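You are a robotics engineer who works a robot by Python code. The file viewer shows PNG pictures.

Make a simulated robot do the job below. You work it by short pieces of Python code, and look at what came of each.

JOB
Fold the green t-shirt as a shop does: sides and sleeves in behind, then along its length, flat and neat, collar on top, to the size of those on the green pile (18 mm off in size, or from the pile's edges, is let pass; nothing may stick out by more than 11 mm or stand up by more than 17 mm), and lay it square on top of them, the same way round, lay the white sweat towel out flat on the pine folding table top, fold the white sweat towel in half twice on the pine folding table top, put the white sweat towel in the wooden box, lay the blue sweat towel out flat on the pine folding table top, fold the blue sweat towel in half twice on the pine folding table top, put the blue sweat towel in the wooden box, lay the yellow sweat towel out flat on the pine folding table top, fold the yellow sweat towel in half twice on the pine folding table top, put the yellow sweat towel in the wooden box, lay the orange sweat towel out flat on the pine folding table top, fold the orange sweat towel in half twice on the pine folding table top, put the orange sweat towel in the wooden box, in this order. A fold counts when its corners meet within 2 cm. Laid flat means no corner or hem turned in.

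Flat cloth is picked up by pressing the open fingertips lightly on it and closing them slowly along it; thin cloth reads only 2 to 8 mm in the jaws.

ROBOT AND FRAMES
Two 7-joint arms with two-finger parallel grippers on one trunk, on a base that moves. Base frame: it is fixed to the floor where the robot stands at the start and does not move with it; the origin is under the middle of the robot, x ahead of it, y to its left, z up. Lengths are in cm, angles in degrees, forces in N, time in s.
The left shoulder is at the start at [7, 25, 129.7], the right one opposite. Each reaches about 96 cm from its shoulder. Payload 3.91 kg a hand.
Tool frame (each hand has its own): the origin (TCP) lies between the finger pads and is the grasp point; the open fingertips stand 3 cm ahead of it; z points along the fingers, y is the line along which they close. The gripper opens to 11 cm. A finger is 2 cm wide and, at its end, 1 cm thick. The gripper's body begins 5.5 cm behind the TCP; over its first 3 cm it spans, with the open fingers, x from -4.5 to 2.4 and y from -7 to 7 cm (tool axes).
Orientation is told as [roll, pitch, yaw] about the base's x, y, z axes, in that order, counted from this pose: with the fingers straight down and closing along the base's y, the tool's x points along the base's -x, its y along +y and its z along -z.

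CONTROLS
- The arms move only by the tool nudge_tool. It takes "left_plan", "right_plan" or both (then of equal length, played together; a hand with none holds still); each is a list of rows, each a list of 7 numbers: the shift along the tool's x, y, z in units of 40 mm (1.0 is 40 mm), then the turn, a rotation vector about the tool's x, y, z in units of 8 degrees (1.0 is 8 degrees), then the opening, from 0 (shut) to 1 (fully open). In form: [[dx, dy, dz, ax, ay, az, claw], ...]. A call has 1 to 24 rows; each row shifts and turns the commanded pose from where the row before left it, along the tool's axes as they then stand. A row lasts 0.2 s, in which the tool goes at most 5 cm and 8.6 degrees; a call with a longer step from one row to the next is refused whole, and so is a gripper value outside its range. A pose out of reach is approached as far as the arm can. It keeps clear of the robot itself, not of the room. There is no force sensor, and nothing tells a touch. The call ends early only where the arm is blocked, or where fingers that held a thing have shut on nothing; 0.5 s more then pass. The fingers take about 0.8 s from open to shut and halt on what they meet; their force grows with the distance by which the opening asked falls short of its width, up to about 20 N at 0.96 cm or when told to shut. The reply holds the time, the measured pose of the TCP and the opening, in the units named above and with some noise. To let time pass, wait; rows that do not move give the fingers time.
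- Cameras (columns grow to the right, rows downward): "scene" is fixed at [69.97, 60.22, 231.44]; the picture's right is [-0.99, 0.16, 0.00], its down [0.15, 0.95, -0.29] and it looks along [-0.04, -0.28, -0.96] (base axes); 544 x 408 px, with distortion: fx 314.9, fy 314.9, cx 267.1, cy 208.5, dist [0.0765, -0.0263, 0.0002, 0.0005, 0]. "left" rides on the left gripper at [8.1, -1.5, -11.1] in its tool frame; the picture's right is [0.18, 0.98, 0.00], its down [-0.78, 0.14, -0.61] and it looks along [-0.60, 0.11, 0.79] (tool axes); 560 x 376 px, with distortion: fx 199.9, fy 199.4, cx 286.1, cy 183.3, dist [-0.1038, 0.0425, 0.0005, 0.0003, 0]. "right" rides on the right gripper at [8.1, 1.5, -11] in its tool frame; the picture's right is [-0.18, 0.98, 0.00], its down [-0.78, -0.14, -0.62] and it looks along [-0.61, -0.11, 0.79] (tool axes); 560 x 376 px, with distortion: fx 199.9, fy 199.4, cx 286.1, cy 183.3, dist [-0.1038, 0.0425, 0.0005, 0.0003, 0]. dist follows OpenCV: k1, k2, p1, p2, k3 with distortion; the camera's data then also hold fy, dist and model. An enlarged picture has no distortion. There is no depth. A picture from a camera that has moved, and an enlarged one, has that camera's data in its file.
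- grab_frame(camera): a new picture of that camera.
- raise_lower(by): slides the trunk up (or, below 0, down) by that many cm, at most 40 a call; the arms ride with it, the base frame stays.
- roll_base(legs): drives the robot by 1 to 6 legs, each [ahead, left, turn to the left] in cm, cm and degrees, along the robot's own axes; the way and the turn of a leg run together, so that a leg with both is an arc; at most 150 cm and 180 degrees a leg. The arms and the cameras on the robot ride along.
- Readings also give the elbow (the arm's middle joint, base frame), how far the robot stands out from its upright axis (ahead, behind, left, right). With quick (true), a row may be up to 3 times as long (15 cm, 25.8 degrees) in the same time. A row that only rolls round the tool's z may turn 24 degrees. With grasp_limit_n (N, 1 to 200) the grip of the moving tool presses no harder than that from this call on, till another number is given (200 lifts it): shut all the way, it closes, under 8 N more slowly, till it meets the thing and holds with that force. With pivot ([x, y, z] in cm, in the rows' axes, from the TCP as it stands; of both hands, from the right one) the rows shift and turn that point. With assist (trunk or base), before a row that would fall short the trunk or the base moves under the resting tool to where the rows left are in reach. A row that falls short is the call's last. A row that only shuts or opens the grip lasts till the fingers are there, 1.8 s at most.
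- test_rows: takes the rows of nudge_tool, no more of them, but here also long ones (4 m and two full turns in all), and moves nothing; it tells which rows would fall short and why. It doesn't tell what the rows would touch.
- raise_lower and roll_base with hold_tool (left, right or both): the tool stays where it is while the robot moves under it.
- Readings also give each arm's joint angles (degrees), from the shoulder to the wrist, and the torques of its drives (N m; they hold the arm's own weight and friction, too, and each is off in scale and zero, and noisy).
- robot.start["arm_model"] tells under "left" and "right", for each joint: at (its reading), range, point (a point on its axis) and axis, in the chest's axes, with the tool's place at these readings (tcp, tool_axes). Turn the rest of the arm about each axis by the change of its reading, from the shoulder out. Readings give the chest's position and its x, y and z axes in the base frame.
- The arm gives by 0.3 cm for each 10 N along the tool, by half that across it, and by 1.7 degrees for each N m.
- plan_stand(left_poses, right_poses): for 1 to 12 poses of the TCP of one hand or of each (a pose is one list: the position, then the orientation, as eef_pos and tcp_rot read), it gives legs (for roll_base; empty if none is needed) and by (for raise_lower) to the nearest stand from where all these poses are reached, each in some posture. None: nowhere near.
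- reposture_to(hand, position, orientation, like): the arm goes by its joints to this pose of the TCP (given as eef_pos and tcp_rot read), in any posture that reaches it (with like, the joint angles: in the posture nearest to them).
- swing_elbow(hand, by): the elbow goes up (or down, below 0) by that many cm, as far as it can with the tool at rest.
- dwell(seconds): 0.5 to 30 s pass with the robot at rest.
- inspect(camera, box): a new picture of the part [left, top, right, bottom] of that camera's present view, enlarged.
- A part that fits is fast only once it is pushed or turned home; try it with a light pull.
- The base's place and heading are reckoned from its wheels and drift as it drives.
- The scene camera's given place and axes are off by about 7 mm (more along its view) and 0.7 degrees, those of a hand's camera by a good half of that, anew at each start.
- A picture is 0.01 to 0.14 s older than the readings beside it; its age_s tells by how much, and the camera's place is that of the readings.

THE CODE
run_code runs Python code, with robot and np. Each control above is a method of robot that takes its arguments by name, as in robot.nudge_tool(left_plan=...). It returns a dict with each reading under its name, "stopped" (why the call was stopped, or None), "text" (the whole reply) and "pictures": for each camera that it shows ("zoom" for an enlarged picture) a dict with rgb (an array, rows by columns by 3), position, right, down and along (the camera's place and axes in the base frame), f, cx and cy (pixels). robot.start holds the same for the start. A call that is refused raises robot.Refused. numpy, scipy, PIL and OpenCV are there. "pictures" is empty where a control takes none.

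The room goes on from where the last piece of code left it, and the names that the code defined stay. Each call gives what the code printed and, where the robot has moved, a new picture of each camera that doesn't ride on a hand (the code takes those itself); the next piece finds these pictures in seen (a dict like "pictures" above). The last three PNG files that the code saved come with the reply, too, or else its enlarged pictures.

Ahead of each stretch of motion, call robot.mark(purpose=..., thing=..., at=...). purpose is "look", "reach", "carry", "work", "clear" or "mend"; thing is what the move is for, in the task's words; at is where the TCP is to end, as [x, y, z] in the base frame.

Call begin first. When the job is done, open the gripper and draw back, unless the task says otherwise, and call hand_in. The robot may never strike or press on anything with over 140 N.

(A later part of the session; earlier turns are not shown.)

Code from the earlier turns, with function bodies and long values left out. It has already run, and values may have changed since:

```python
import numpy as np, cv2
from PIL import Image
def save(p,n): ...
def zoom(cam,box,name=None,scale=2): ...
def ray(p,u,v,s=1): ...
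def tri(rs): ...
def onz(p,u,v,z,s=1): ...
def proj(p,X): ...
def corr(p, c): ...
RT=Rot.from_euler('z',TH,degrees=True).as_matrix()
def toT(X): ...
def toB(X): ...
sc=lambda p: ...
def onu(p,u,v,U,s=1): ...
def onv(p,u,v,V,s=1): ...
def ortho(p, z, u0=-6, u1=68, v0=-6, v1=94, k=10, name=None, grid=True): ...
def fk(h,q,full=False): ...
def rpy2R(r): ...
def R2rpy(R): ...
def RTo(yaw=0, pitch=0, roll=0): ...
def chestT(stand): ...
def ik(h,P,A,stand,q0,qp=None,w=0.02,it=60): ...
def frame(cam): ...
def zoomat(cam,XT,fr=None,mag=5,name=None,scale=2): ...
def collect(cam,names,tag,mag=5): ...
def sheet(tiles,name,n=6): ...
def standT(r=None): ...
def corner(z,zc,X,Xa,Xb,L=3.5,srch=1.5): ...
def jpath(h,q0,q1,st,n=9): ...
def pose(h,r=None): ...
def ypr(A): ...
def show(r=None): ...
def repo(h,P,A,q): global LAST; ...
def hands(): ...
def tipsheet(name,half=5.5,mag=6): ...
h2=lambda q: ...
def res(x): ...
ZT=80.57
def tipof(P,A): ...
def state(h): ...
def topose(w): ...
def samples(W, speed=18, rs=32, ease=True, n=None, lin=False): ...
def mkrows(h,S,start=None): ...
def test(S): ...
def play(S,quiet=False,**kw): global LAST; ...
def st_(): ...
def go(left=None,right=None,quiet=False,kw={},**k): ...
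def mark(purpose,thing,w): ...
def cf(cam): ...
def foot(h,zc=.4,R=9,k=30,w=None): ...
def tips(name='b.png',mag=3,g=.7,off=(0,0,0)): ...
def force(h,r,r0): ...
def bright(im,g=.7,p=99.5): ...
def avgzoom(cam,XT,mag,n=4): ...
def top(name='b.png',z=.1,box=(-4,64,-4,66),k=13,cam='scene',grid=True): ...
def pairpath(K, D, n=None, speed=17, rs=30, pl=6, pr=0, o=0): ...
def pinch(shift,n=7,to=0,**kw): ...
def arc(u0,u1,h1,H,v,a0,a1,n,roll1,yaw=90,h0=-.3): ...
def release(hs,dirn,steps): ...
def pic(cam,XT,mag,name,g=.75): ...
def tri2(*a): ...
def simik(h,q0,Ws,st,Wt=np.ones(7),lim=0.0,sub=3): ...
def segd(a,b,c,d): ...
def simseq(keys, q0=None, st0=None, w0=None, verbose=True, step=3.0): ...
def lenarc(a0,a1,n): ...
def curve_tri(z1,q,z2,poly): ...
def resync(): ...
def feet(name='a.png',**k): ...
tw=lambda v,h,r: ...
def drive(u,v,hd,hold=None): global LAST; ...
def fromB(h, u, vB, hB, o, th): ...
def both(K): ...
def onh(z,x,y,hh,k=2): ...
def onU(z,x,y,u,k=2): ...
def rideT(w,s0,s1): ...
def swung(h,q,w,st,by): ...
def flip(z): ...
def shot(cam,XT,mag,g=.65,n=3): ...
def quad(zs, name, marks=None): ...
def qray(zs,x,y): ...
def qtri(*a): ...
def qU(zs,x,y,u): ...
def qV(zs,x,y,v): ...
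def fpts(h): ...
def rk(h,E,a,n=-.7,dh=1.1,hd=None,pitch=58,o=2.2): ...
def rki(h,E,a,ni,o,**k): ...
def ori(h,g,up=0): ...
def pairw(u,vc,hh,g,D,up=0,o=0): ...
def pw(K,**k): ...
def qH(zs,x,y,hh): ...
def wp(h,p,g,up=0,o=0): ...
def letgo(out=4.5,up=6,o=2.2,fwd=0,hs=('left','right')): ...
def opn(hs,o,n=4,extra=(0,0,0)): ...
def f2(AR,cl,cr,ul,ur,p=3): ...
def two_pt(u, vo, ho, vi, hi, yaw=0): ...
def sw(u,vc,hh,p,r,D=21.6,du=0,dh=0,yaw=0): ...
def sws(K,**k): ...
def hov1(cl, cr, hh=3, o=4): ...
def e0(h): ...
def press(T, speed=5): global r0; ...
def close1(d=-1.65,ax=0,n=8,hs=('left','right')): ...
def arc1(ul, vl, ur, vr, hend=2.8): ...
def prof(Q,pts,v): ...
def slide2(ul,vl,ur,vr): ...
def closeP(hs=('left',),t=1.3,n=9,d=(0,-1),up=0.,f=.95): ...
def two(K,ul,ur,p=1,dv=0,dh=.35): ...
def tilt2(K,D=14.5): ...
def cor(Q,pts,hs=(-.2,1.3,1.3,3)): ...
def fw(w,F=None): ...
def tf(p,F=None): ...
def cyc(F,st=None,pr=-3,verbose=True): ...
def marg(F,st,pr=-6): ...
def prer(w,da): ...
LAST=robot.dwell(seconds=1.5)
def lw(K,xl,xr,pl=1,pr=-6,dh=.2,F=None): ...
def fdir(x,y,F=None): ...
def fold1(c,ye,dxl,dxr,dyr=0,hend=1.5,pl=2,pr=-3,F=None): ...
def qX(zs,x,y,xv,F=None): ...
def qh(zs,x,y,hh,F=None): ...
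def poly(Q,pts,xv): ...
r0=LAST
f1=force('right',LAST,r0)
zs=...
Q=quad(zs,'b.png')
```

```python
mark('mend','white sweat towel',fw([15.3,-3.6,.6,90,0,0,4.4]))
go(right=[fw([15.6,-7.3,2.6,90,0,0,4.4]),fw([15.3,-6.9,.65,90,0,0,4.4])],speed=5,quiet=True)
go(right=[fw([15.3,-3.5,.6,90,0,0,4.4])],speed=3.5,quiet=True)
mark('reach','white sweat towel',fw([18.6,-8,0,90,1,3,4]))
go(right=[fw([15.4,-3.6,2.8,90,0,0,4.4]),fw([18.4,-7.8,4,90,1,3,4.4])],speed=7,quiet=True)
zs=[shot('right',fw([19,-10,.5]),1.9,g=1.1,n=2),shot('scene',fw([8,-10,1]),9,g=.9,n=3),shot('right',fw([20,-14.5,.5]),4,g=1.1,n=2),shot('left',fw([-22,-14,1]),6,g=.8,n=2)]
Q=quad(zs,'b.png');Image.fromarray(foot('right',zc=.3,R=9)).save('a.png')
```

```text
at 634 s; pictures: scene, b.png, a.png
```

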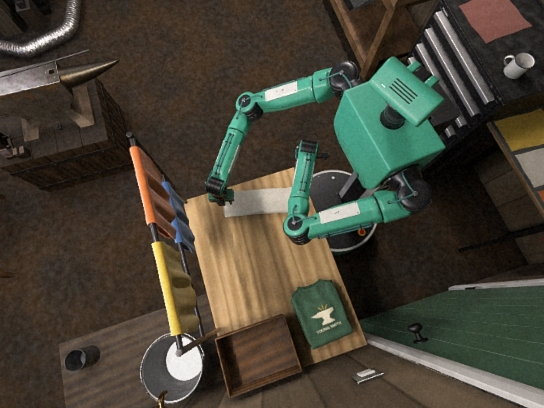

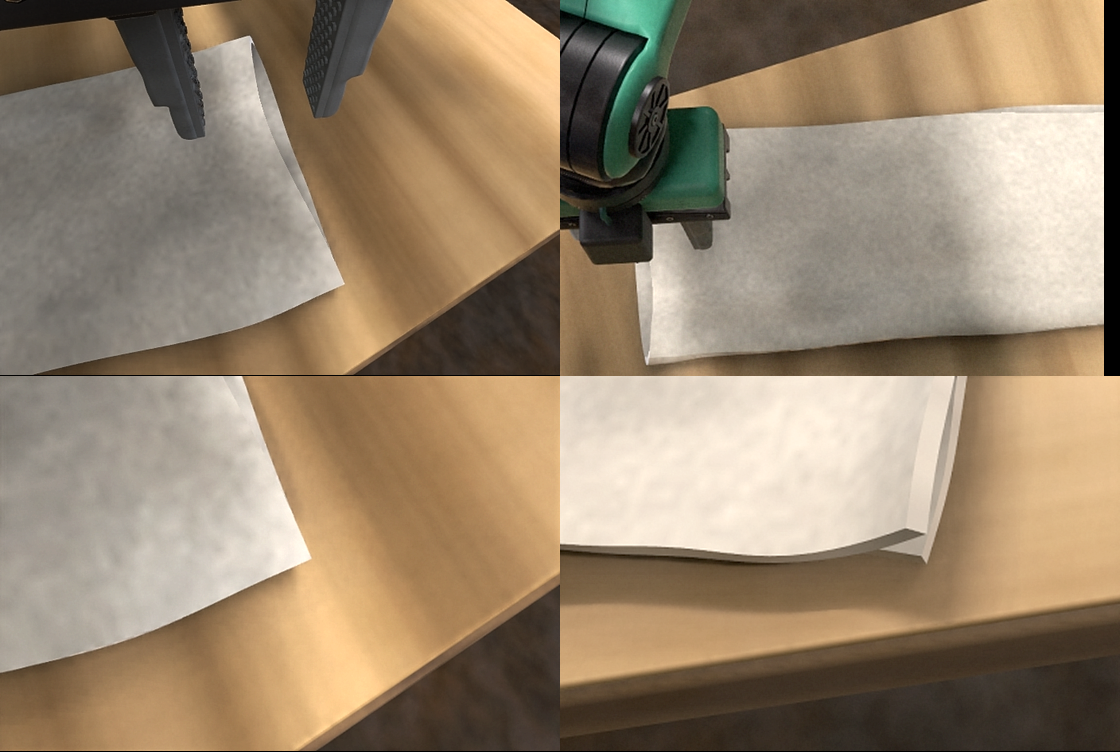

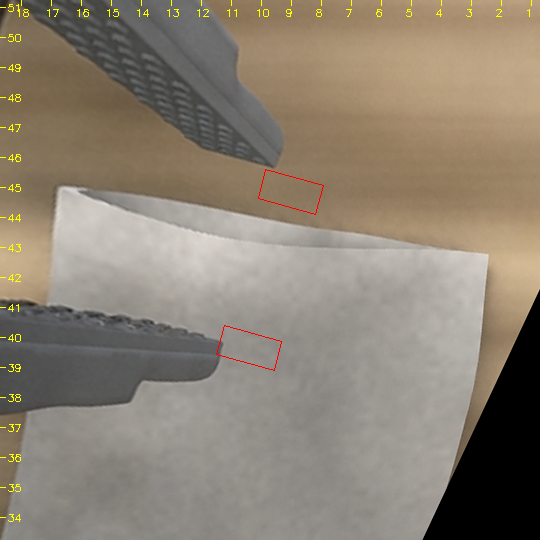

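```python
zs=[shot('left',fw([-22,-9,1]),2.4,g=.8,n=2)]
mark('reach','white sweat towel',fw([16.6,-8.2,0,90,1,3,0]))
press({'right':fw([18.3,-8.2,-.32,90,1,3,3.8])})
closeP(('right',),t=.7,n=9,d=fdir(-1,0),up=.12,f=.92)
zs+=[shot('right',fw([17,-11,1]),2.2,g=1.1,n=2)]
Q=quad(zs,'b.png');print(tf(state('right')))
```

```text
{'right': (6.1, [42.04, 9.42, -0.18])}
{'right': (0.81, 7.3)}
[16.83 -8.24 -0.33]
at 642 s; pictures: scene, b.png
```

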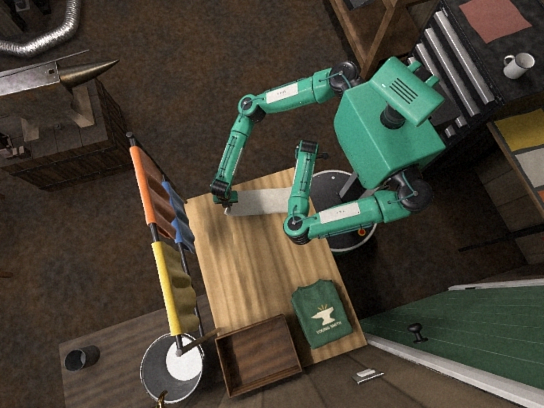

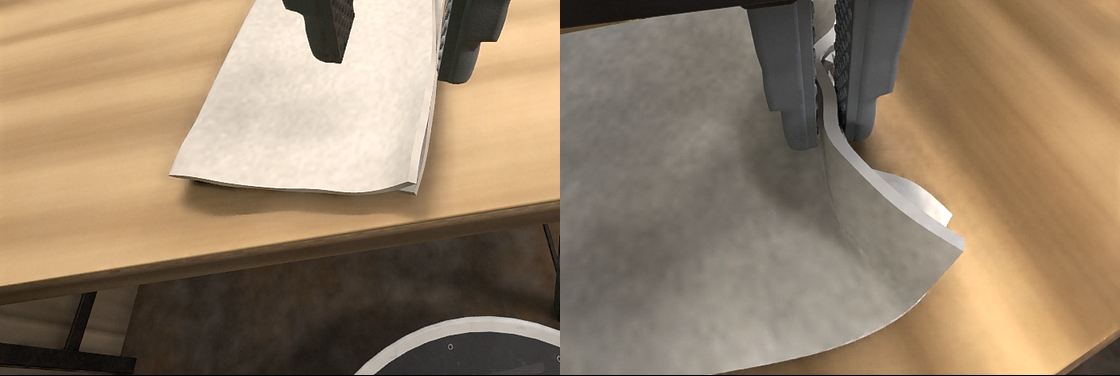

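```python
print('near nose',[qh(Q,170,176,h) for h in(.5,1.2)],'top',qh(Q,415,183,1.0),'bot',qh(Q,416,193,-.2))
R=[fw([x,y,hh,90+dy,1,r,0]) for x,y,hh,r,dy in((16.3,-8.2,2.5,3,0),(12.3,-8.4,8.3,0,0),(5.5,-8.7,12.6,-8,-1),(-1,-9,13.3,-17,-2),(-9,-9.3,8.6,-28,-3),(-14.3,-9.5,4.6,-34,-4))]
L=[fw([-19,-13,9,-10,3,14,3.2]),fw([-18.6,-5,11,-35,6,12,3.4]),fw([-18.3,2,12,-60,9,11,3.6]),fw([-18,6.5,12,-78,12,10,3.8]),fw([-18,8,11.5,-88,14,10,4]),fw([-18,8,11,-90,14,10,4])]
q,wst=simseq([('p%d'%i,a,b,None) for i,(a,b) in enumerate(zip(L,R))])
mark('work','white sweat towel',fw([-17.4,-9.5,2,86,1,-36,0]))
if wst<1: go(left=L,right=R,speed=11,rs=30)
zs=[shot('left',fw([-14,-8,2]),1.8,g=.8,n=2),shot('right',fw([-16,-12,2]),1.5,g=1.1,n=2),shot('scene',fw([-10,-9,1]),8,g=.9,n=3)]
Q=quad(zs,'b.png')
```

```text
near nose [array([-22.52,  -2.19,   0.5 ]), array([-22.68,  -2.83,   1.2 ])] top [-21.48 -15.53   1.  ] bot [-21.56 -15.33  -0.2 ]
p0       err  0.0 gap  30 Lelv  42 L [  75   -2 -112  118   65  -94   96] [ 18  42 118] R [ 63  25 -83  74  70 -79 -20] [ 19 -19 113]
p1       err  0.0 gap  33 Lelv  52 L [  84   12 -118  132   56  -83   72] [ 18  52 124] R [ 65  29 -82  89  69 -84 -10] [ 19 -22 115]
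p2       err  0.0 gap  29 Lelv  63 L [  93   28 -127  138   48  -65   42] [ 14  63 130] R [ 67  31 -84 107  61 -90   7] [ 19 -24 116]
p3       err  0.0 gap  25 Lelv  68 L [ 101   37 -136  137   50  -47   15] [ 10  68 134] R [ 65  29 -89 120  50 -97  22] [ 19 -22 115]
p4       err  0.0 gap  22 Lelv  69 L [ 105   39 -142  135   54  -37    0] [  8  69 136] R [  59   20 -101  125   32 -107   37] [ 18 -17 110]
p5       err  0.0 gap  23 Lelv  69 L [ 105   38 -143  134   54  -36   -2] [  9  69 136] R [  58   12 -113  122   26 -112   51] [ 18 -11 108]
t 647.7 chest z 129.35
  left tip [11.16 34.25 10.94] err [-0.03 -0.13 -0.06] [-104.9   14.    10. ] open 3.98 q [  91   48 -126  135   58  -49  -13] el [  5  73 129] tq [13.9 -0.5  8.1  4.3 -0.1  0.4  0. ]
  right tip [10.2 16.5  4.5] err [-0.02 -0.02 -0.1 ] [ 71.    0.8 -33.9] open 0.75 q [  54   14 -109  123   22 -114   46] el [ 16 -12 106] tq [13.8 -2.1  7.5  6.  -0.3 -0.4  0.1]
at 648 s; pictures: scene, b.png
```

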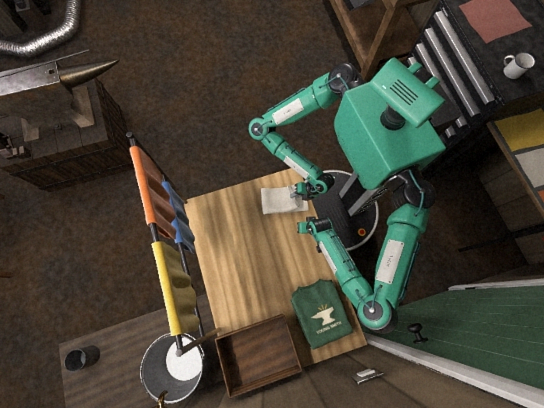

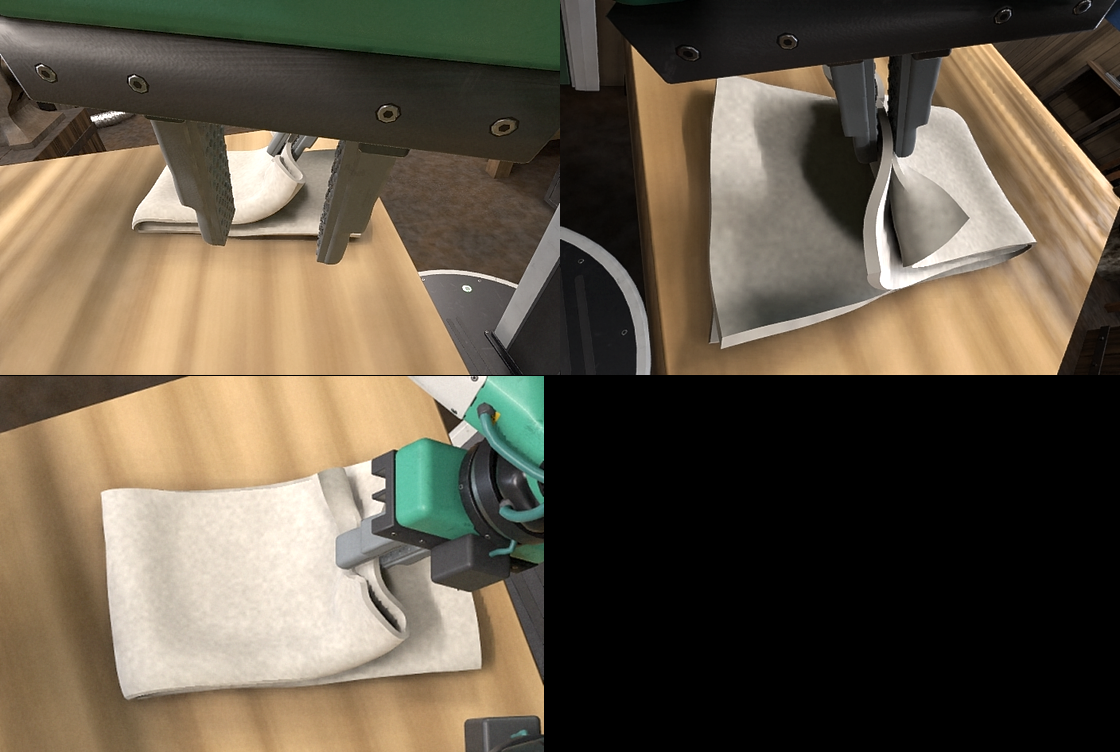

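```python
print('fold2 nose',qh(Q,103,490,1.2),qh(Q,110,600,1.2),qh(Q,127,697,1.2),'near nose end',qh(Q,481,668,1))
print('R cam: L2',qh(Q,722,346,1),'L1',qh(Q,711,343,-.2),'near nose end',qh(Q,718,79,1.2),'fold2 nose',qh(Q,1033,243,1.3))
print('tips',tf(tipof(*pose('right'))-[0,0,ZT]))
print('L3',tf(qtri((Q,(875,283)),(Q,(343,468)))[0]),'L4',tf(qtri((Q,(968,217)),(Q,(318,474)))[0]))
S=samples({'right':[fw([-16.3,-9.6,3,86,1,-33,0]),fw([-17.3,-9.6,2.1,86,1,-33,0]),fw([-16,-9.6,3.1,86,1,-33,3.5]),fw([-22,-9.6,3.1,86,1,-30,2.5]),fw([-23,-11,8,86,1,-20,2.5])]},speed=6)
print(test(S)[:700])
```

```text
fold2 nose [  0.34 -15.9    1.2 ] [ 0.21 -8.6   1.2 ] [-0.56 -2.28  1.2 ] near nose end [-22.54  -3.14   1.  ]
R cam: L2 [-21.1  -16.56   1.  ] L1 [-21.27 -16.33  -0.2 ] near nose end [-22.34  -4.08   1.2 ] fold2 nose [  1.72 -15.63   1.3 ]
tips [-14.32  -9.53   4.5 ]
L3 [-14.9  -16.04   2.29] L4 [-12.71 -14.44   6.86]
right 17 rows, max step 1.6 2.6
every row is in reach
at 648 s; pictures: scene
```

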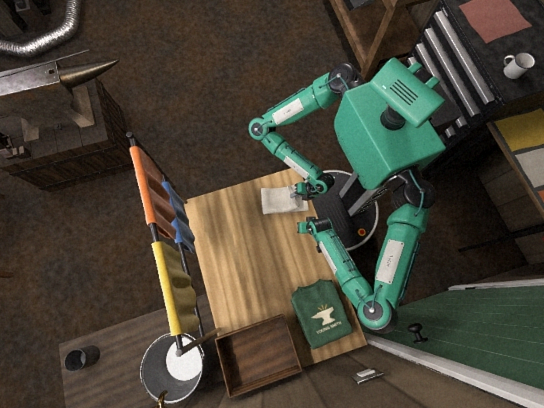

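```python
go(right=[fw([-16.2,-9.6,3.1,86,1,-34,0]),fw([-17.2,-9.6,2.15,86,1,-34,0])],speed=5)
zs=[shot('left',fw([-14,-8,2]),1.8,g=.8,n=2),shot('right',fw([-17,-12,2]),1.5,g=1.1,n=2),shot('scene',fw([-10,-9,1]),8,g=.9,n=3)]
Q=quad(zs,'b.png',marks=[fw([-1.1,-15.9,1.2]),fw([-1.1,-8.6,1.2]),fw([-1.6,-2.3,1.2])])
```

```text
t 649.3 chest z 129.58
  left tip [11.17 34.27 10.94] err [-0.02 -0.12 -0.06] [-104.9   14.    10. ] open 3.98 q [  91   48 -126  134   57  -49  -13] el [  5  73 129] tq [14.1  0.1  8.2  5.  -0.2  0.4  0. ]
  right tip [ 7.47 17.1   2.11] err [ 0.07 -0.06 -0.04] [ 71.    0.7 -34. ] open 0.75 q [  50   12 -112  121   19 -114   48] el [ 15 -11 104] tq [13.1 -3.1  6.5  6.3 -0.3 -0.2  0.1]
at 649 s; pictures: scene, b.png
```

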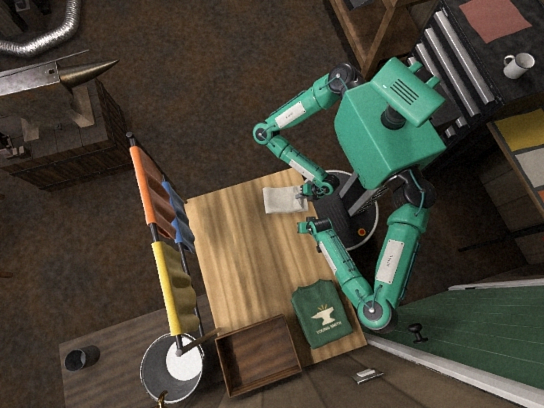

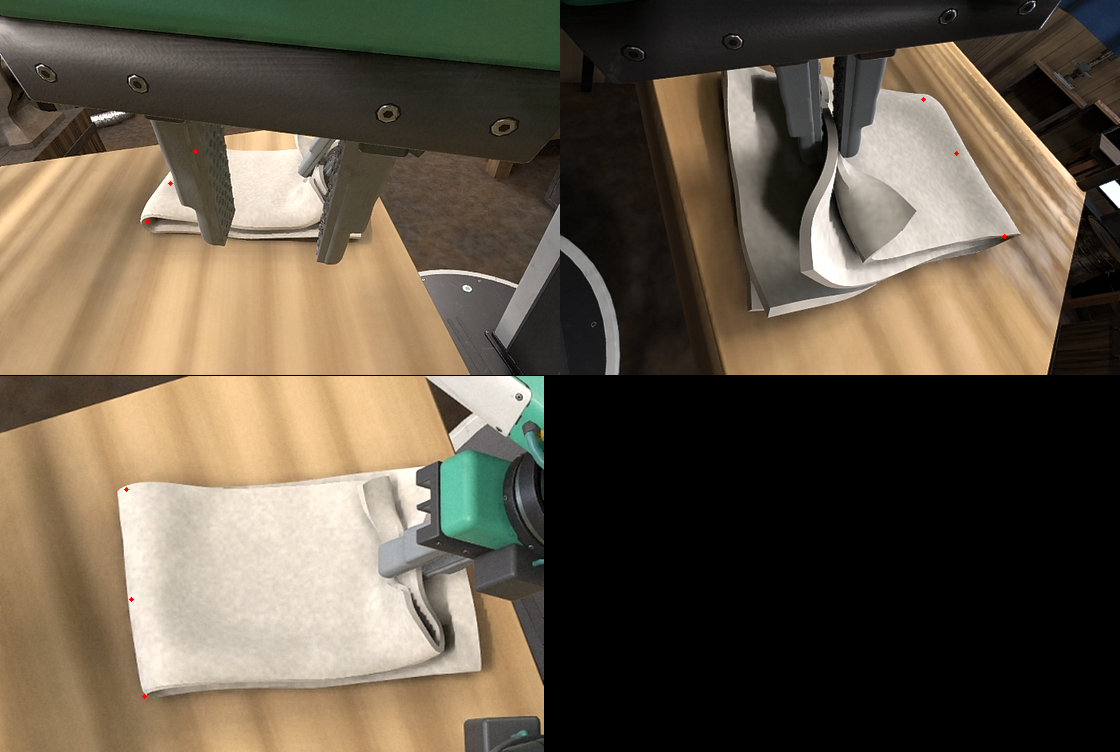

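```python
go(right=[fw([-17.6,-9.65,2.05,86,1,-34,0])],speed=3,quiet=True)
play(opn(('right',),3.4),quiet=True)
a=tf(state('right'));print(a)
R=[fw([a[0]-d,a[1]-e,a[2]+dh,86,1,-r,o]) for d,e,dh,r,o in((.8,0,0,34,3.3),(3.2,0,-.25,33,2.6),(5.6,0,-.2,31,2.3),(7,.5,2.3,25,2.4),(6,4,6,15,2.8))]
mark('clear','white sweat towel',R[-1])
go(right=R,speed=7,rs=20)
zs=[shot('left',fw([-16,-8,2]),2.2,g=.8,n=2),shot('right',fw([-19,-11,1]),1.7,g=1.1,n=2),shot('scene',fw([-11,-9,1]),8,g=.9,n=3),shot('right',fw([-21,-16,1]),5,g=1.1,n=2)]
Q=quad(zs,'b.png')
```

```text
[-16.51  -9.74   2.79]
t 655.1 chest z 129.57
  left tip [11.16 34.27 10.94] err [-0.03 -0.11 -0.06] [-104.9   14.    10. ] open 3.98 q [  91   48 -126  135   57  -49  -13] el [  5  73 129] tq [13.9 -0.2  8.   4.4 -0.3  0.3  0. ]
  right tip [ 1.26 14.48  8.79] err [ 0.06 -0.05 -0.01] [ 70.7   0.8 -15.2] open 2.88 q [  83    3 -127  137   52  -86   78] el [ 24  -4 124] tq [15.8 -0.7  6.4  4.   0.  -0.2  0. ]
at 655 s; pictures: scene, b.png
```

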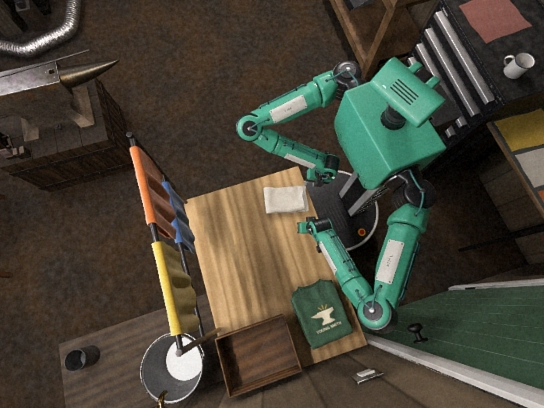

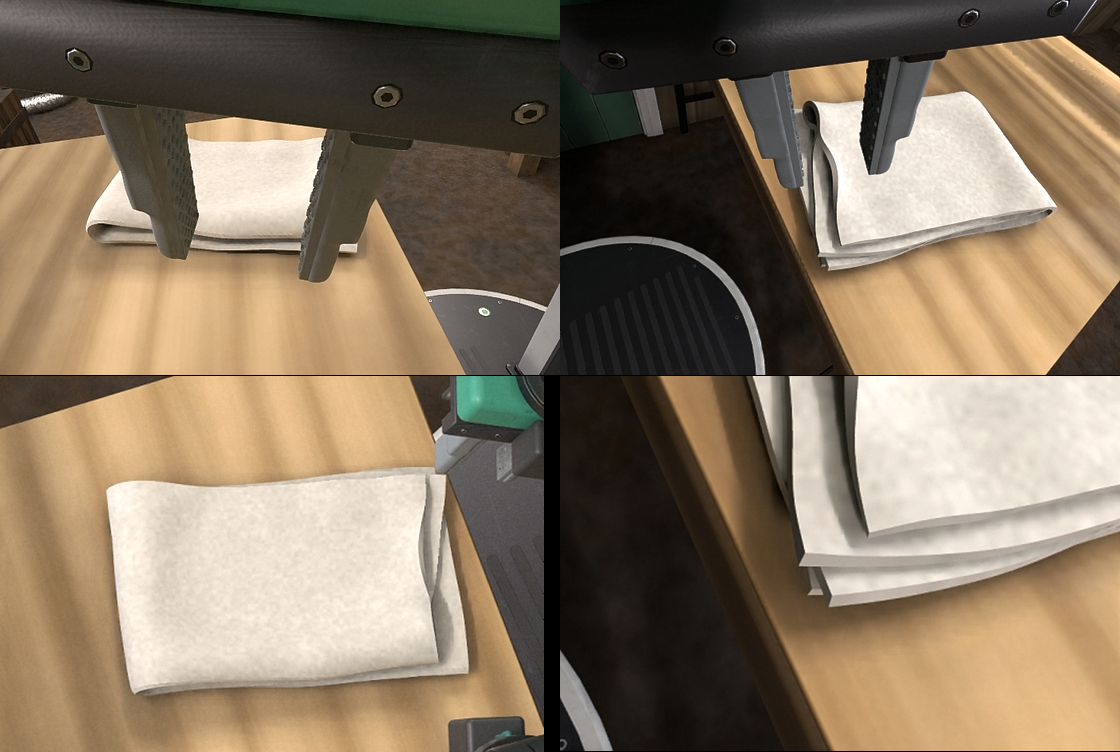

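```python
def cd(P):
    P=np.array(P);print(P.round(2).tolist());print('max horizontal',max(np.linalg.norm(P[i,:2]-P[j,:2]).round(2) for i in range(len(P)) for j in range(i)))
for n,pr_,ps in(('L2',(830,601),(435,468)),('L3',(804,560),(446,475)),('L4',(869,532),(425,475))): print(n,tf(qtri((Q,pr_),(Q,ps))[0]),qh(Q,*ps,1.2))
cd([qh(Q,810,592,-.2),qh(Q,830,601,.5),qh(Q,804,560,1.2),qh(Q,869,532,1.9)])
print('nose-side corners',qh(Q,468,673,.8),qh(Q,439,662,2.6),'hem mid L1/2',qh(Q,455,570,.5),'L3',qh(Q,435,570,1.3),'L4',qh(Q,424,570,2))
print('fold2 nose',qh(Q,107,488,1.2),qh(Q,133,693,1.2))
```

```text
L2 [-21.57 -16.68   0.83] [-21.74 -16.35   1.2 ]
L3 [-22.12 -15.92   1.46] [-22.39 -15.85   1.2 ]
L4 [-20.73 -15.77   2.06] [-21.06 -15.91   1.2 ]
[[-21.42, -16.35, -0.2], [-21.23, -16.78, 0.5], [-21.81, -16.01, 1.2], [-20.46, -15.89, 1.9]]
max horizontal 1.36
nose-side corners [-22.73  -2.89   0.8 ] [-20.73  -3.17   2.6 ] hem mid L1/2 [-22.53  -9.73   0.5 ] L3 [-21.16  -9.53   1.3 ] L4 [-20.38  -9.33   2.  ]
fold2 nose [ -0.92 -16.     1.2 ] [-1.91 -2.49  1.2 ]
at 655 s; pictures: none, as the robot has not moved
```

```python
def qY(zs,x,y,yv,F=None):
    o,d=qray(zs,x,y);o=toT(o);d=d@RT;a=tf(o-[0,0,ZT],F);b=tf(o+100*d-[0,0,ZT],F);return (a+(b-a)*(yv-a[1])/(b[1]-a[1])).round(2)
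zs=[shot('left',fw([-13,-3,1.2]),5,g=.9,n=2),shot('right',fw([-21.5,-4,1.5]),6,g=1.1,n=2),shot('left',fw([-3,-3,1.2]),5,g=.9,n=2),shot('scene',fw([-19,-5,1.5]),16,g=.9,n=4)]
Q2=quad(zs,'b.png',marks=[fw([-13,-2.6,h]) for h in(-.5,.5,1.5,2.5)]+[fw([-2,-2.6,h]) for h in(-.5,.5,1.5,2.5)]+[fw([-20.6,-4,h]) for h in(1.5,2.5,3.5)])
```

```text
at 655 s; pictures: b.png
```

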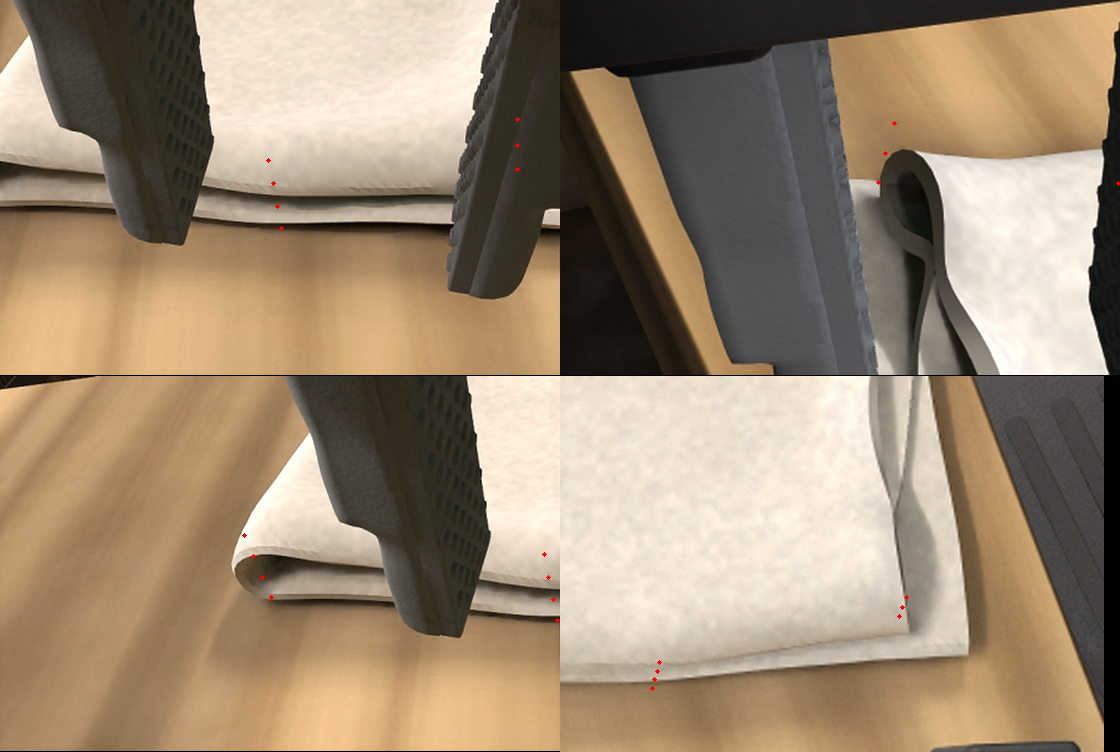

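```python
mark('work','white sweat towel',fw([-5.2,-4.5,1.5,-90,2,0,0]))
L=[fw([-12,3,9,-90,9,6,2.5]),fw([-5,-3,6,-90,4,2,.5]),fw([-3.1,-4.4,3.4,-90,2,0,0]),fw([-3.2,-4.5,1.5,-90,2,0,0])]
R=[[6,5,11,73,10,-11,3],[14,-3,13.5,77,22,-5,3.2],[18,-6,14,79,27,-1,3.4],[20,-7,14,80,30,0,3.5]]
go(left=L,right=R,speed=11,rs=26,quiet=True)
go(left=[fw([-5.3,-4.5,1.5,-90,2,0,0])],speed=3,quiet=True)
mark('reach','white sweat towel',fw([-20.2,-9.6,.5,-90,0,15,5]))
go(left=[fw([-5.6,-4.6,4,-90,2,1,.3]),fw([-13,-7.5,6.5,-90,1,8,2.8]),fw([-20.2,-9.6,5,-90,0,15,5])],speed=10)
zs=[shot('left',fw([-20,-10,1]),1.8,g=.8,n=2),shot('right',fw([-21,-15,1]),5,g=1.1,n=2),shot('scene',fw([-11,-9,1]),8,g=.9,n=3),shot('right',fw([-12,-11,1]),2,g=1.1,n=2)]
Q=quad(zs,'b.png');Image.fromarray(foot('left',zc=.8,R=9)).save('a.png')
```

```text
!! t: 657.4
left_eef_pos: [51.44, 28.05, 93.18]
left_tcp_rot: [7.2, -10.3, -96.7]
left_opening: 2.95
left_joint angles: [89.8, 35.8, -122.6, 127.1, 62.8, -53.0, -10.4]
left_joint torques: [16.03, 0.14, 8.62, 3.66, -0.14, 0.36, -0.03]
left_elbow: [43.01, 64.13, 128.51]
right_eef_pos: [43.19, 5.59, 93.27]
right_tcp_rot: [-13.1, -5.2, 80.0]
right_opening: 2.88
right_joint angles: [87.4, 14.9, -132.5, 143.9, 42.2, -79.6, 74.3]
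right_joint torques: [16.51, -0.37, 6.04, 4.51, -0.06, -0.1, -0.01]
right_elbow: [67.3, -13.21, 126.5]
right hand out of reach, approached as far as the arm can: row 5 (row 5: joint 4 at its end (1 is at the shoulder); short by 2.2 cm and 2.0 degrees)
left joints allow a turn
t 657.4 chest z 129.6
  left tip [14.22 29.93  9.68] err [0. 0. 0.] [-104.8   10.3    7.2] open 2.95 q [  90   36 -123  127   63  -53  -10] el [ 11  67 129] tq [16.   0.1  8.6  3.7 -0.1  0.4 -0. ]
  right tip [3.4  9.5  9.79] err [0. 0. 0.] [ 71.9   5.2 -13.1] open 2.88 q [  87   15 -132  144   42  -80   74] el [ 24 -13 126] tq [16.5 -0.4  6.   4.5 -0.1 -0.1 -0. ]
t 666.5 chest z 129.43
  left tip [ 4.5  17.93  4.96] err [-0.   -0.02 -0.04] [-105.2   -0.    15.1] open 4.88 q [  79    5 -126  128   42  -76   26] el [ 18  48 121] tq [14.8 -0.9  8.5  5.3 -0.3  0.  -0. ]
  right tip [3.41 9.42 9.75] err [ 0.01 -0.08 -0.04] [ 71.9   5.2 -13.1] open 2.88 q [  88   15 -132  144   42  -80   74] el [ 24 -13 126] tq [16.6 -0.3  5.8  4.4 -0.  -0.1  0.1]
at 666 s; pictures: scene, b.png, a.png
```

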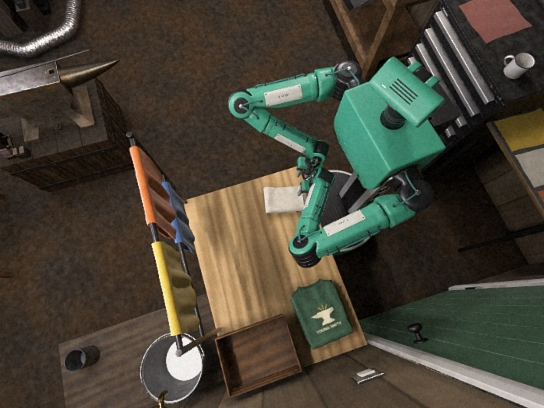

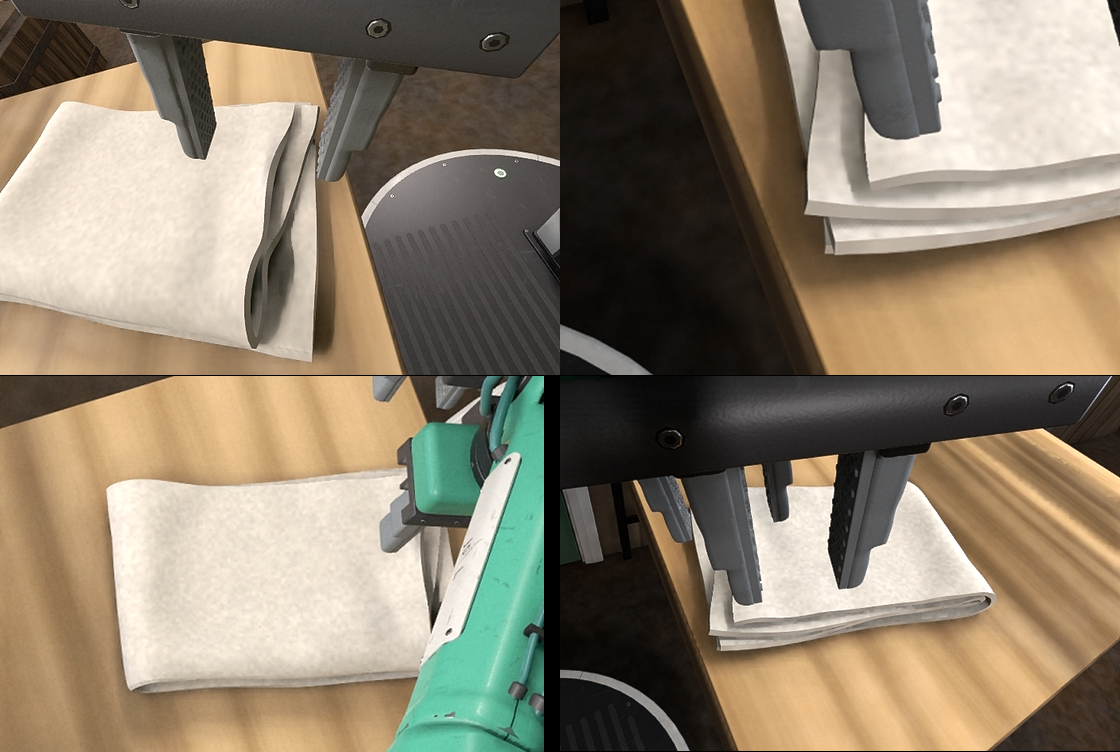

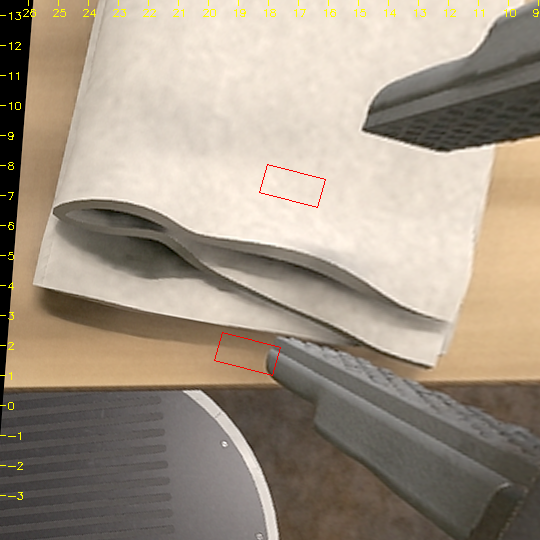

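```python
_play0=play
def play(S,quiet=False,**kw):
    if not _play0(S,quiet,**kw): raise RuntimeError('move stopped')
    return True
R=[[8,7,11,73,8,-9,3],[14,3,12.5,76,15,-5,3.2],[20,-3,14,79,25,-1,3.4],[24,-7,14,80,30,0,3.5]]
L=[fw([-19,-8.5,5.8,-90,0,13,4]),fw([-12,-6.3,6.3,-90,1,7,2]),fw([-4.5,-4.6,4.8,-90,2,1,0]),fw([-3.0,-4.5,1.45,-90,2,0,0])]
q,wst=simseq([('p%d'%i,a,b,None) for i,(a,b) in enumerate(zip(L,R))]);assert wst<1
mark('work','white sweat towel',fw([-5.3,-4.5,1.45,-90,2,0,0]))
go(left=L,right=R,speed=9,rs=26,quiet=True)
go(left=[fw([-5.4,-4.5,1.45,-90,2,0,0])],speed=3,quiet=True)
zs=[shot('left',fw([-5,-6,1]),2,g=.8,n=2),shot('right',fw([-12,-11,1]),2.5,g=1.1,n=2),shot('scene',fw([-11,-9,1]),8,g=.9,n=3)]
Q=quad(zs,'b.png')
```

```text
p0       err  0.0 gap  14 Lelv  49 L [  81    7 -125  128   47  -73   22] [ 18  49 122] R [  96   27 -135  143   44  -65   62] [ 22 -21 132]
p1       err  0.0 gap  18 Lelv  52 L [  86   11 -122  118   62  -63    5] [ 18  52 126] R [ 107   43 -144  139   48  -44   40] [ 16 -31 137]
p2       err  0.0 gap  25 Lelv  52 L [  86   11 -120  102   78  -59  -16] [ 18  52 126] R [ 111   63 -144  129   78  -32   -9] [  6 -41 135]
p3       err  0.0 gap  35 Lelv  51 L [  83    9 -121   95   79  -57  -20] [ 18  50 123] R [ 111   68 -143  120  101  -32  -39] [  3 -43 134]
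at 673 s; pictures: scene, b.png
```

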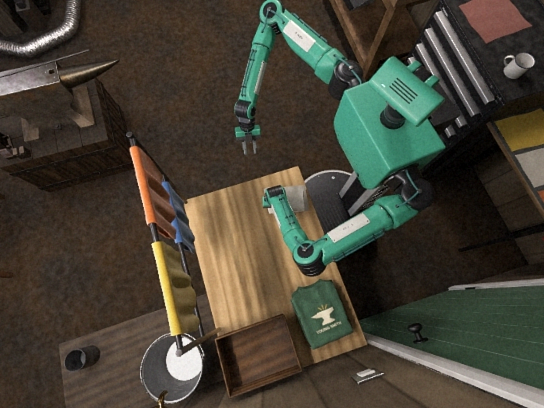

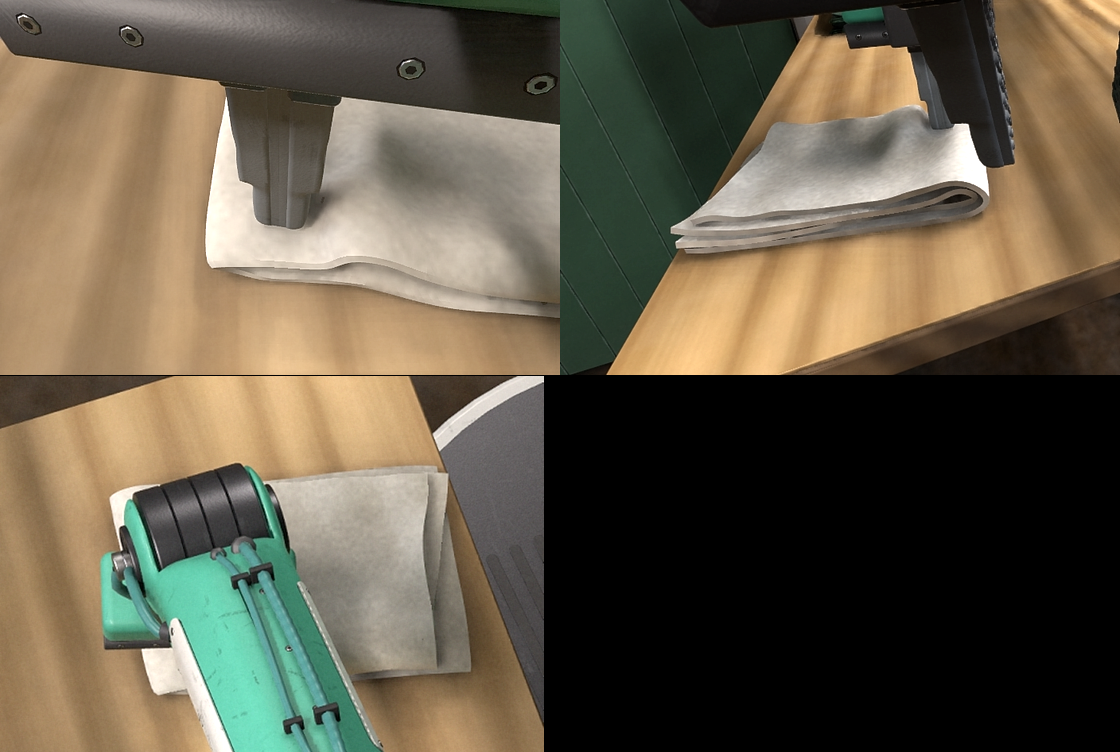

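```python
mark('mend','white sweat towel',fw([-19.75,-7.4,1.2,-90,0,-4,4.2]))
go(left=[fw([-5.5,-4.6,4,-90,2,0,.2]),fw([-13,-6.3,6,-90,1,-2,2.5]),fw([-19.75,-7.4,4.3,-90,0,-4,4.2])],speed=10,quiet=True)
zs=[shot('left',fw([-20.5,-8,1.5]),3,g=.8,n=2),shot('right',fw([-20,-10,1.5]),6,g=1.1,n=3)]
Q=quad(zs,'b.png',marks=[fw([-22.15,-7.4,h]) for h in(-.5,.5,1.5,2.5)]);Image.fromarray(foot('left',zc=1.5,R=9)).save('a.png')
```

```text
at 676 s; pictures: scene, b.png, a.png
```

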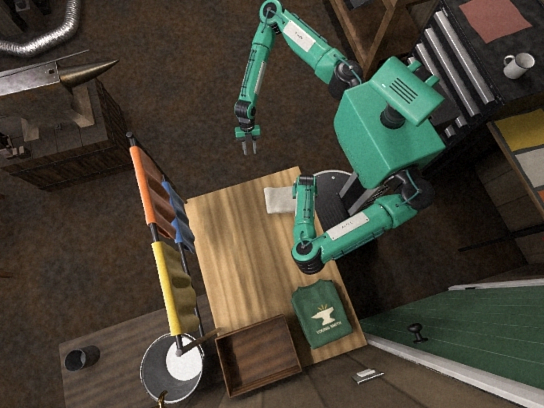

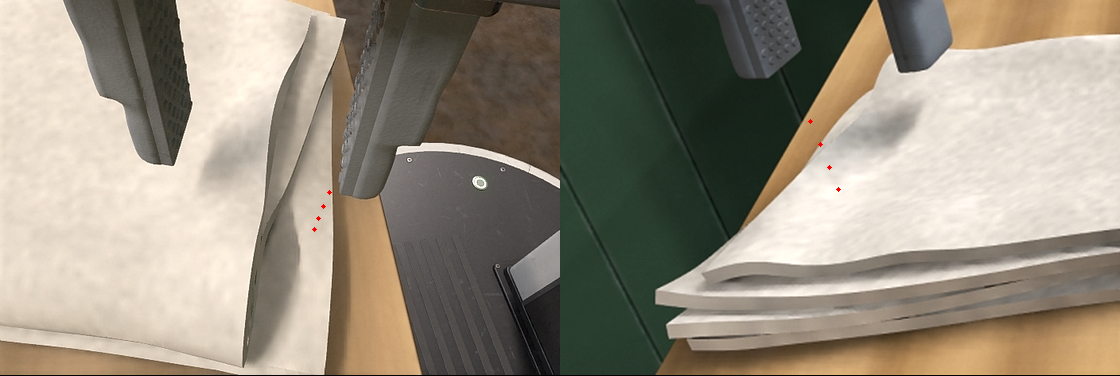

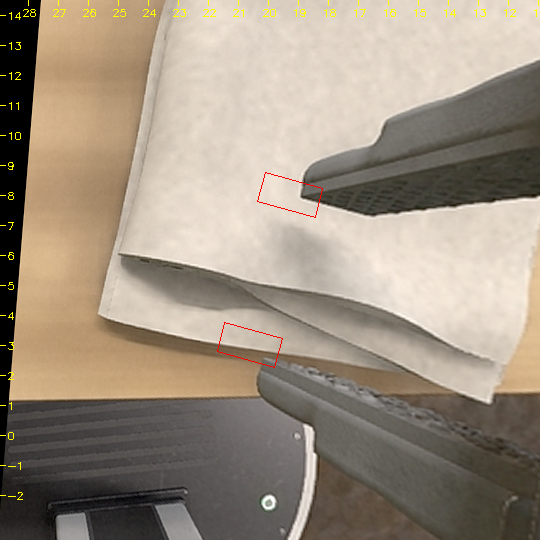

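```python
r0=LAST
go(left=[fw([-19.6,-7.2,1.2,-90,0,-4,4.2])],speed=4,quiet=True);print(force('left',LAST,r0),tf(tipof(*pose('left'))-[0,0,ZT]))
zs=[shot('left',fw([-20.5,-7,1.5]),2.8,g=.8,n=2),shot('right',fw([-20,-10,1.5]),6,g=1.1,n=3)]
Q=quad(zs,'b.png')
```

```text
1.125221814171584 [-19.6   -7.18   1.22]
at 678 s; pictures: scene, b.png
```

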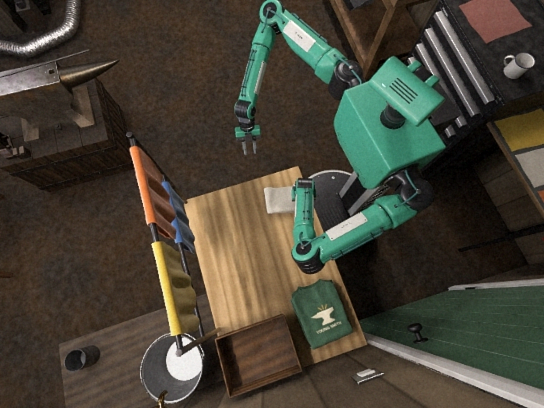

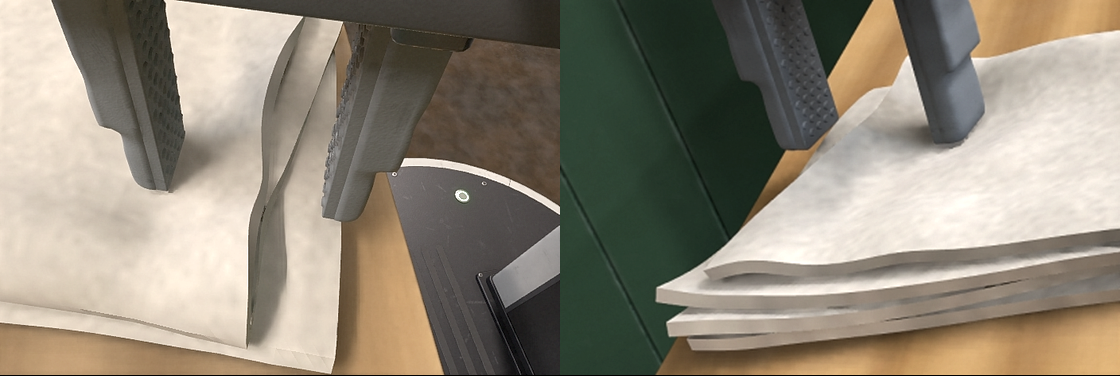

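```python
go(left=[fw([-19.6,-7.2,.93,-90,0,0,4.2])],speed=3,rs=8,quiet=True)
closeP(('left',),t=.7,n=9,d=fdir(1,0),up=.05,f=.97)
zs=[shot('left',fw([-19,-7,1.5]),2.4,g=.8,n=2),shot('right',fw([-20,-10,1.5]),6,g=1.1,n=3)]
Q=quad(zs,'b.png');print(tf(state('left')))
```

```text
{'left': (0.73, 1.3)}
[-17.9   -7.2    0.98]
at 686 s; pictures: scene, b.png
```

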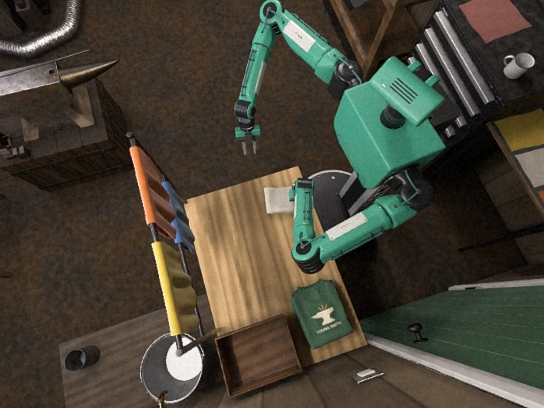

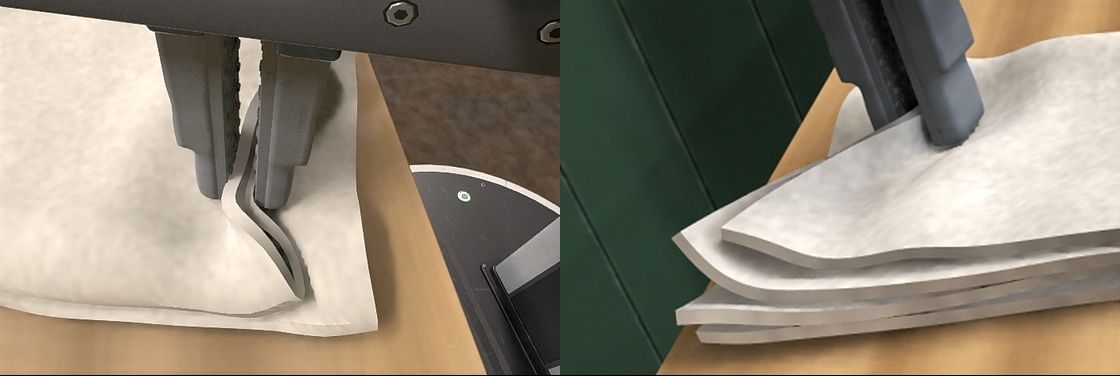

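```python
print('bottom nose corner',qh(Q,378,329,.5),'top',qh(Q,303,298,1.9),'bottom hem mid',qh(Q,356,190,.4))
print('L1',qh(Q,698,338,-.2),'L2',qh(Q,678,318,.5),'L3',qh(Q,674,237,2.4),'L4',qh(Q,722,233,2.7))
go(left=[fw([-17.3,-7.2,3,-90,0,5,0]),fw([-17.3,-7.3,6,-90,0,16,0]),fw([-18.6,-7.35,4.4,-90,0,26,0]),fw([-19.5,-7.4,2.3,-90,0,30,0])],speed=5,rs=18,quiet=True);print(LAST['left_opening'])
zs=[shot('left',fw([-19,-7,1.5]),2.2,g=.8,n=2),shot('right',fw([-20,-10,1.5]),6,g=1.1,n=3),shot('scene',fw([-11,-9,1]),8,g=.9,n=3)]
Q=quad(zs,'b.png')
```

```text
bottom nose corner [-22.75  -3.12   0.5 ] top [-20.32  -3.19   1.9 ] bottom hem mid [-21.97  -7.79   0.4 ]
L1 [-22.04 -15.12  -0.2 ] L2 [-22.48 -14.96   0.5 ] L3 [-22.88 -13.48   2.4 ] L4 [-20.96 -14.01   2.7 ]
0.64
at 689 s; pictures: scene, b.png
```

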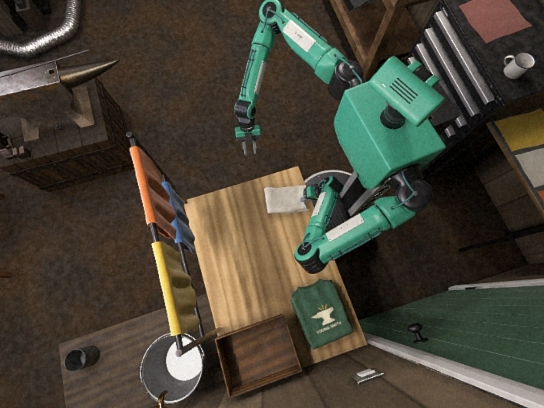

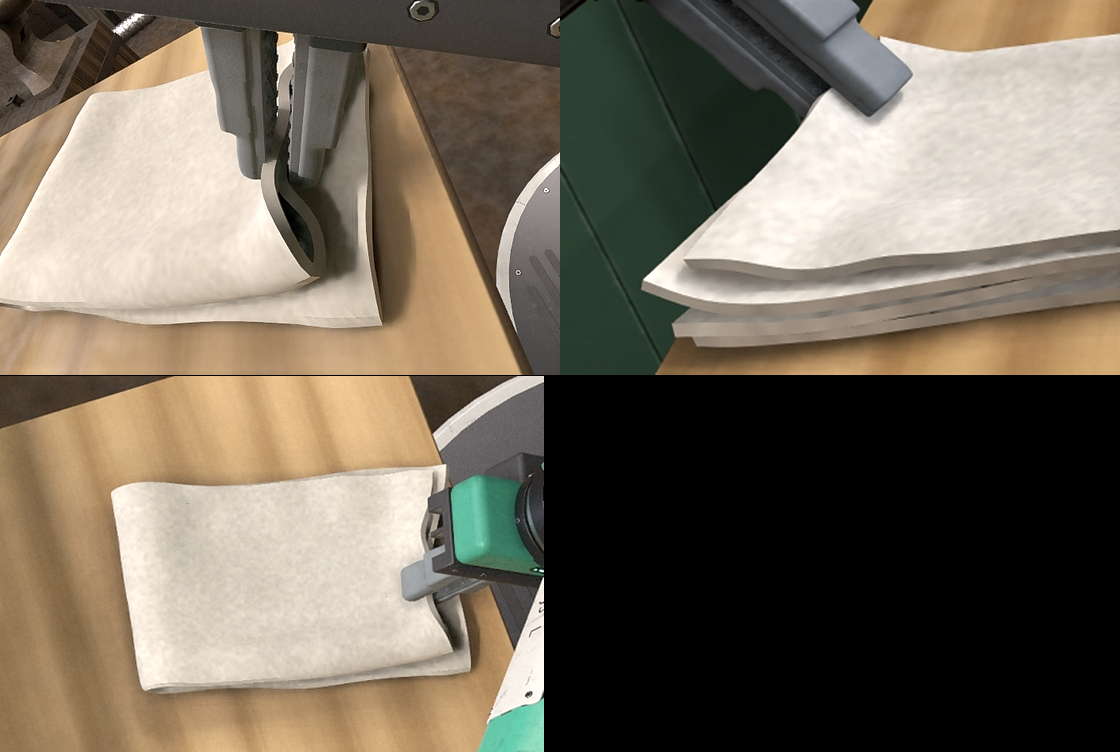

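```python
go(left=[fw([-19.45,-7.05,2.1,-90,0,30,0])],speed=3,quiet=True)
play(opn(('left',),3.2),quiet=True)
a=tf(state('left'));print(a)
mark('reach','white sweat towel',fw([-20.4,-10,.5,-90,0,15,5]))
go(left=[fw([a[0]-.8,a[1],a[2],-90,0,30,3.2]),fw([a[0]-3,a[1],a[2]+.2,-90,0,28,3.1]),fw([a[0]-4.3,a[1]-.6,a[2]+1.8,-90,0,24,3.5]),fw([-21.3,-9.6,5.4,-90,0,17,4.6]),fw([-20.4,-10,5,-90,0,15,5])],speed=7,rs=20,quiet=True)
zs=[shot('left',fw([-20,-10,1]),1.9,g=.8,n=2),shot('right',fw([-20,-13,1.5]),6,g=1.1,n=3),shot('scene',fw([-11,-9,1]),8,g=.9,n=3),shot('left',fw([-21.5,-15.5,1]),6,g=.9,n=2)]
Q=quad(zs,'b.png');Image.fromarray(foot('left',zc=.8,R=9)).save('a.png')
```

```text
[-18.34  -7.05   2.74]
at 694 s; pictures: scene, b.png, a.png
```

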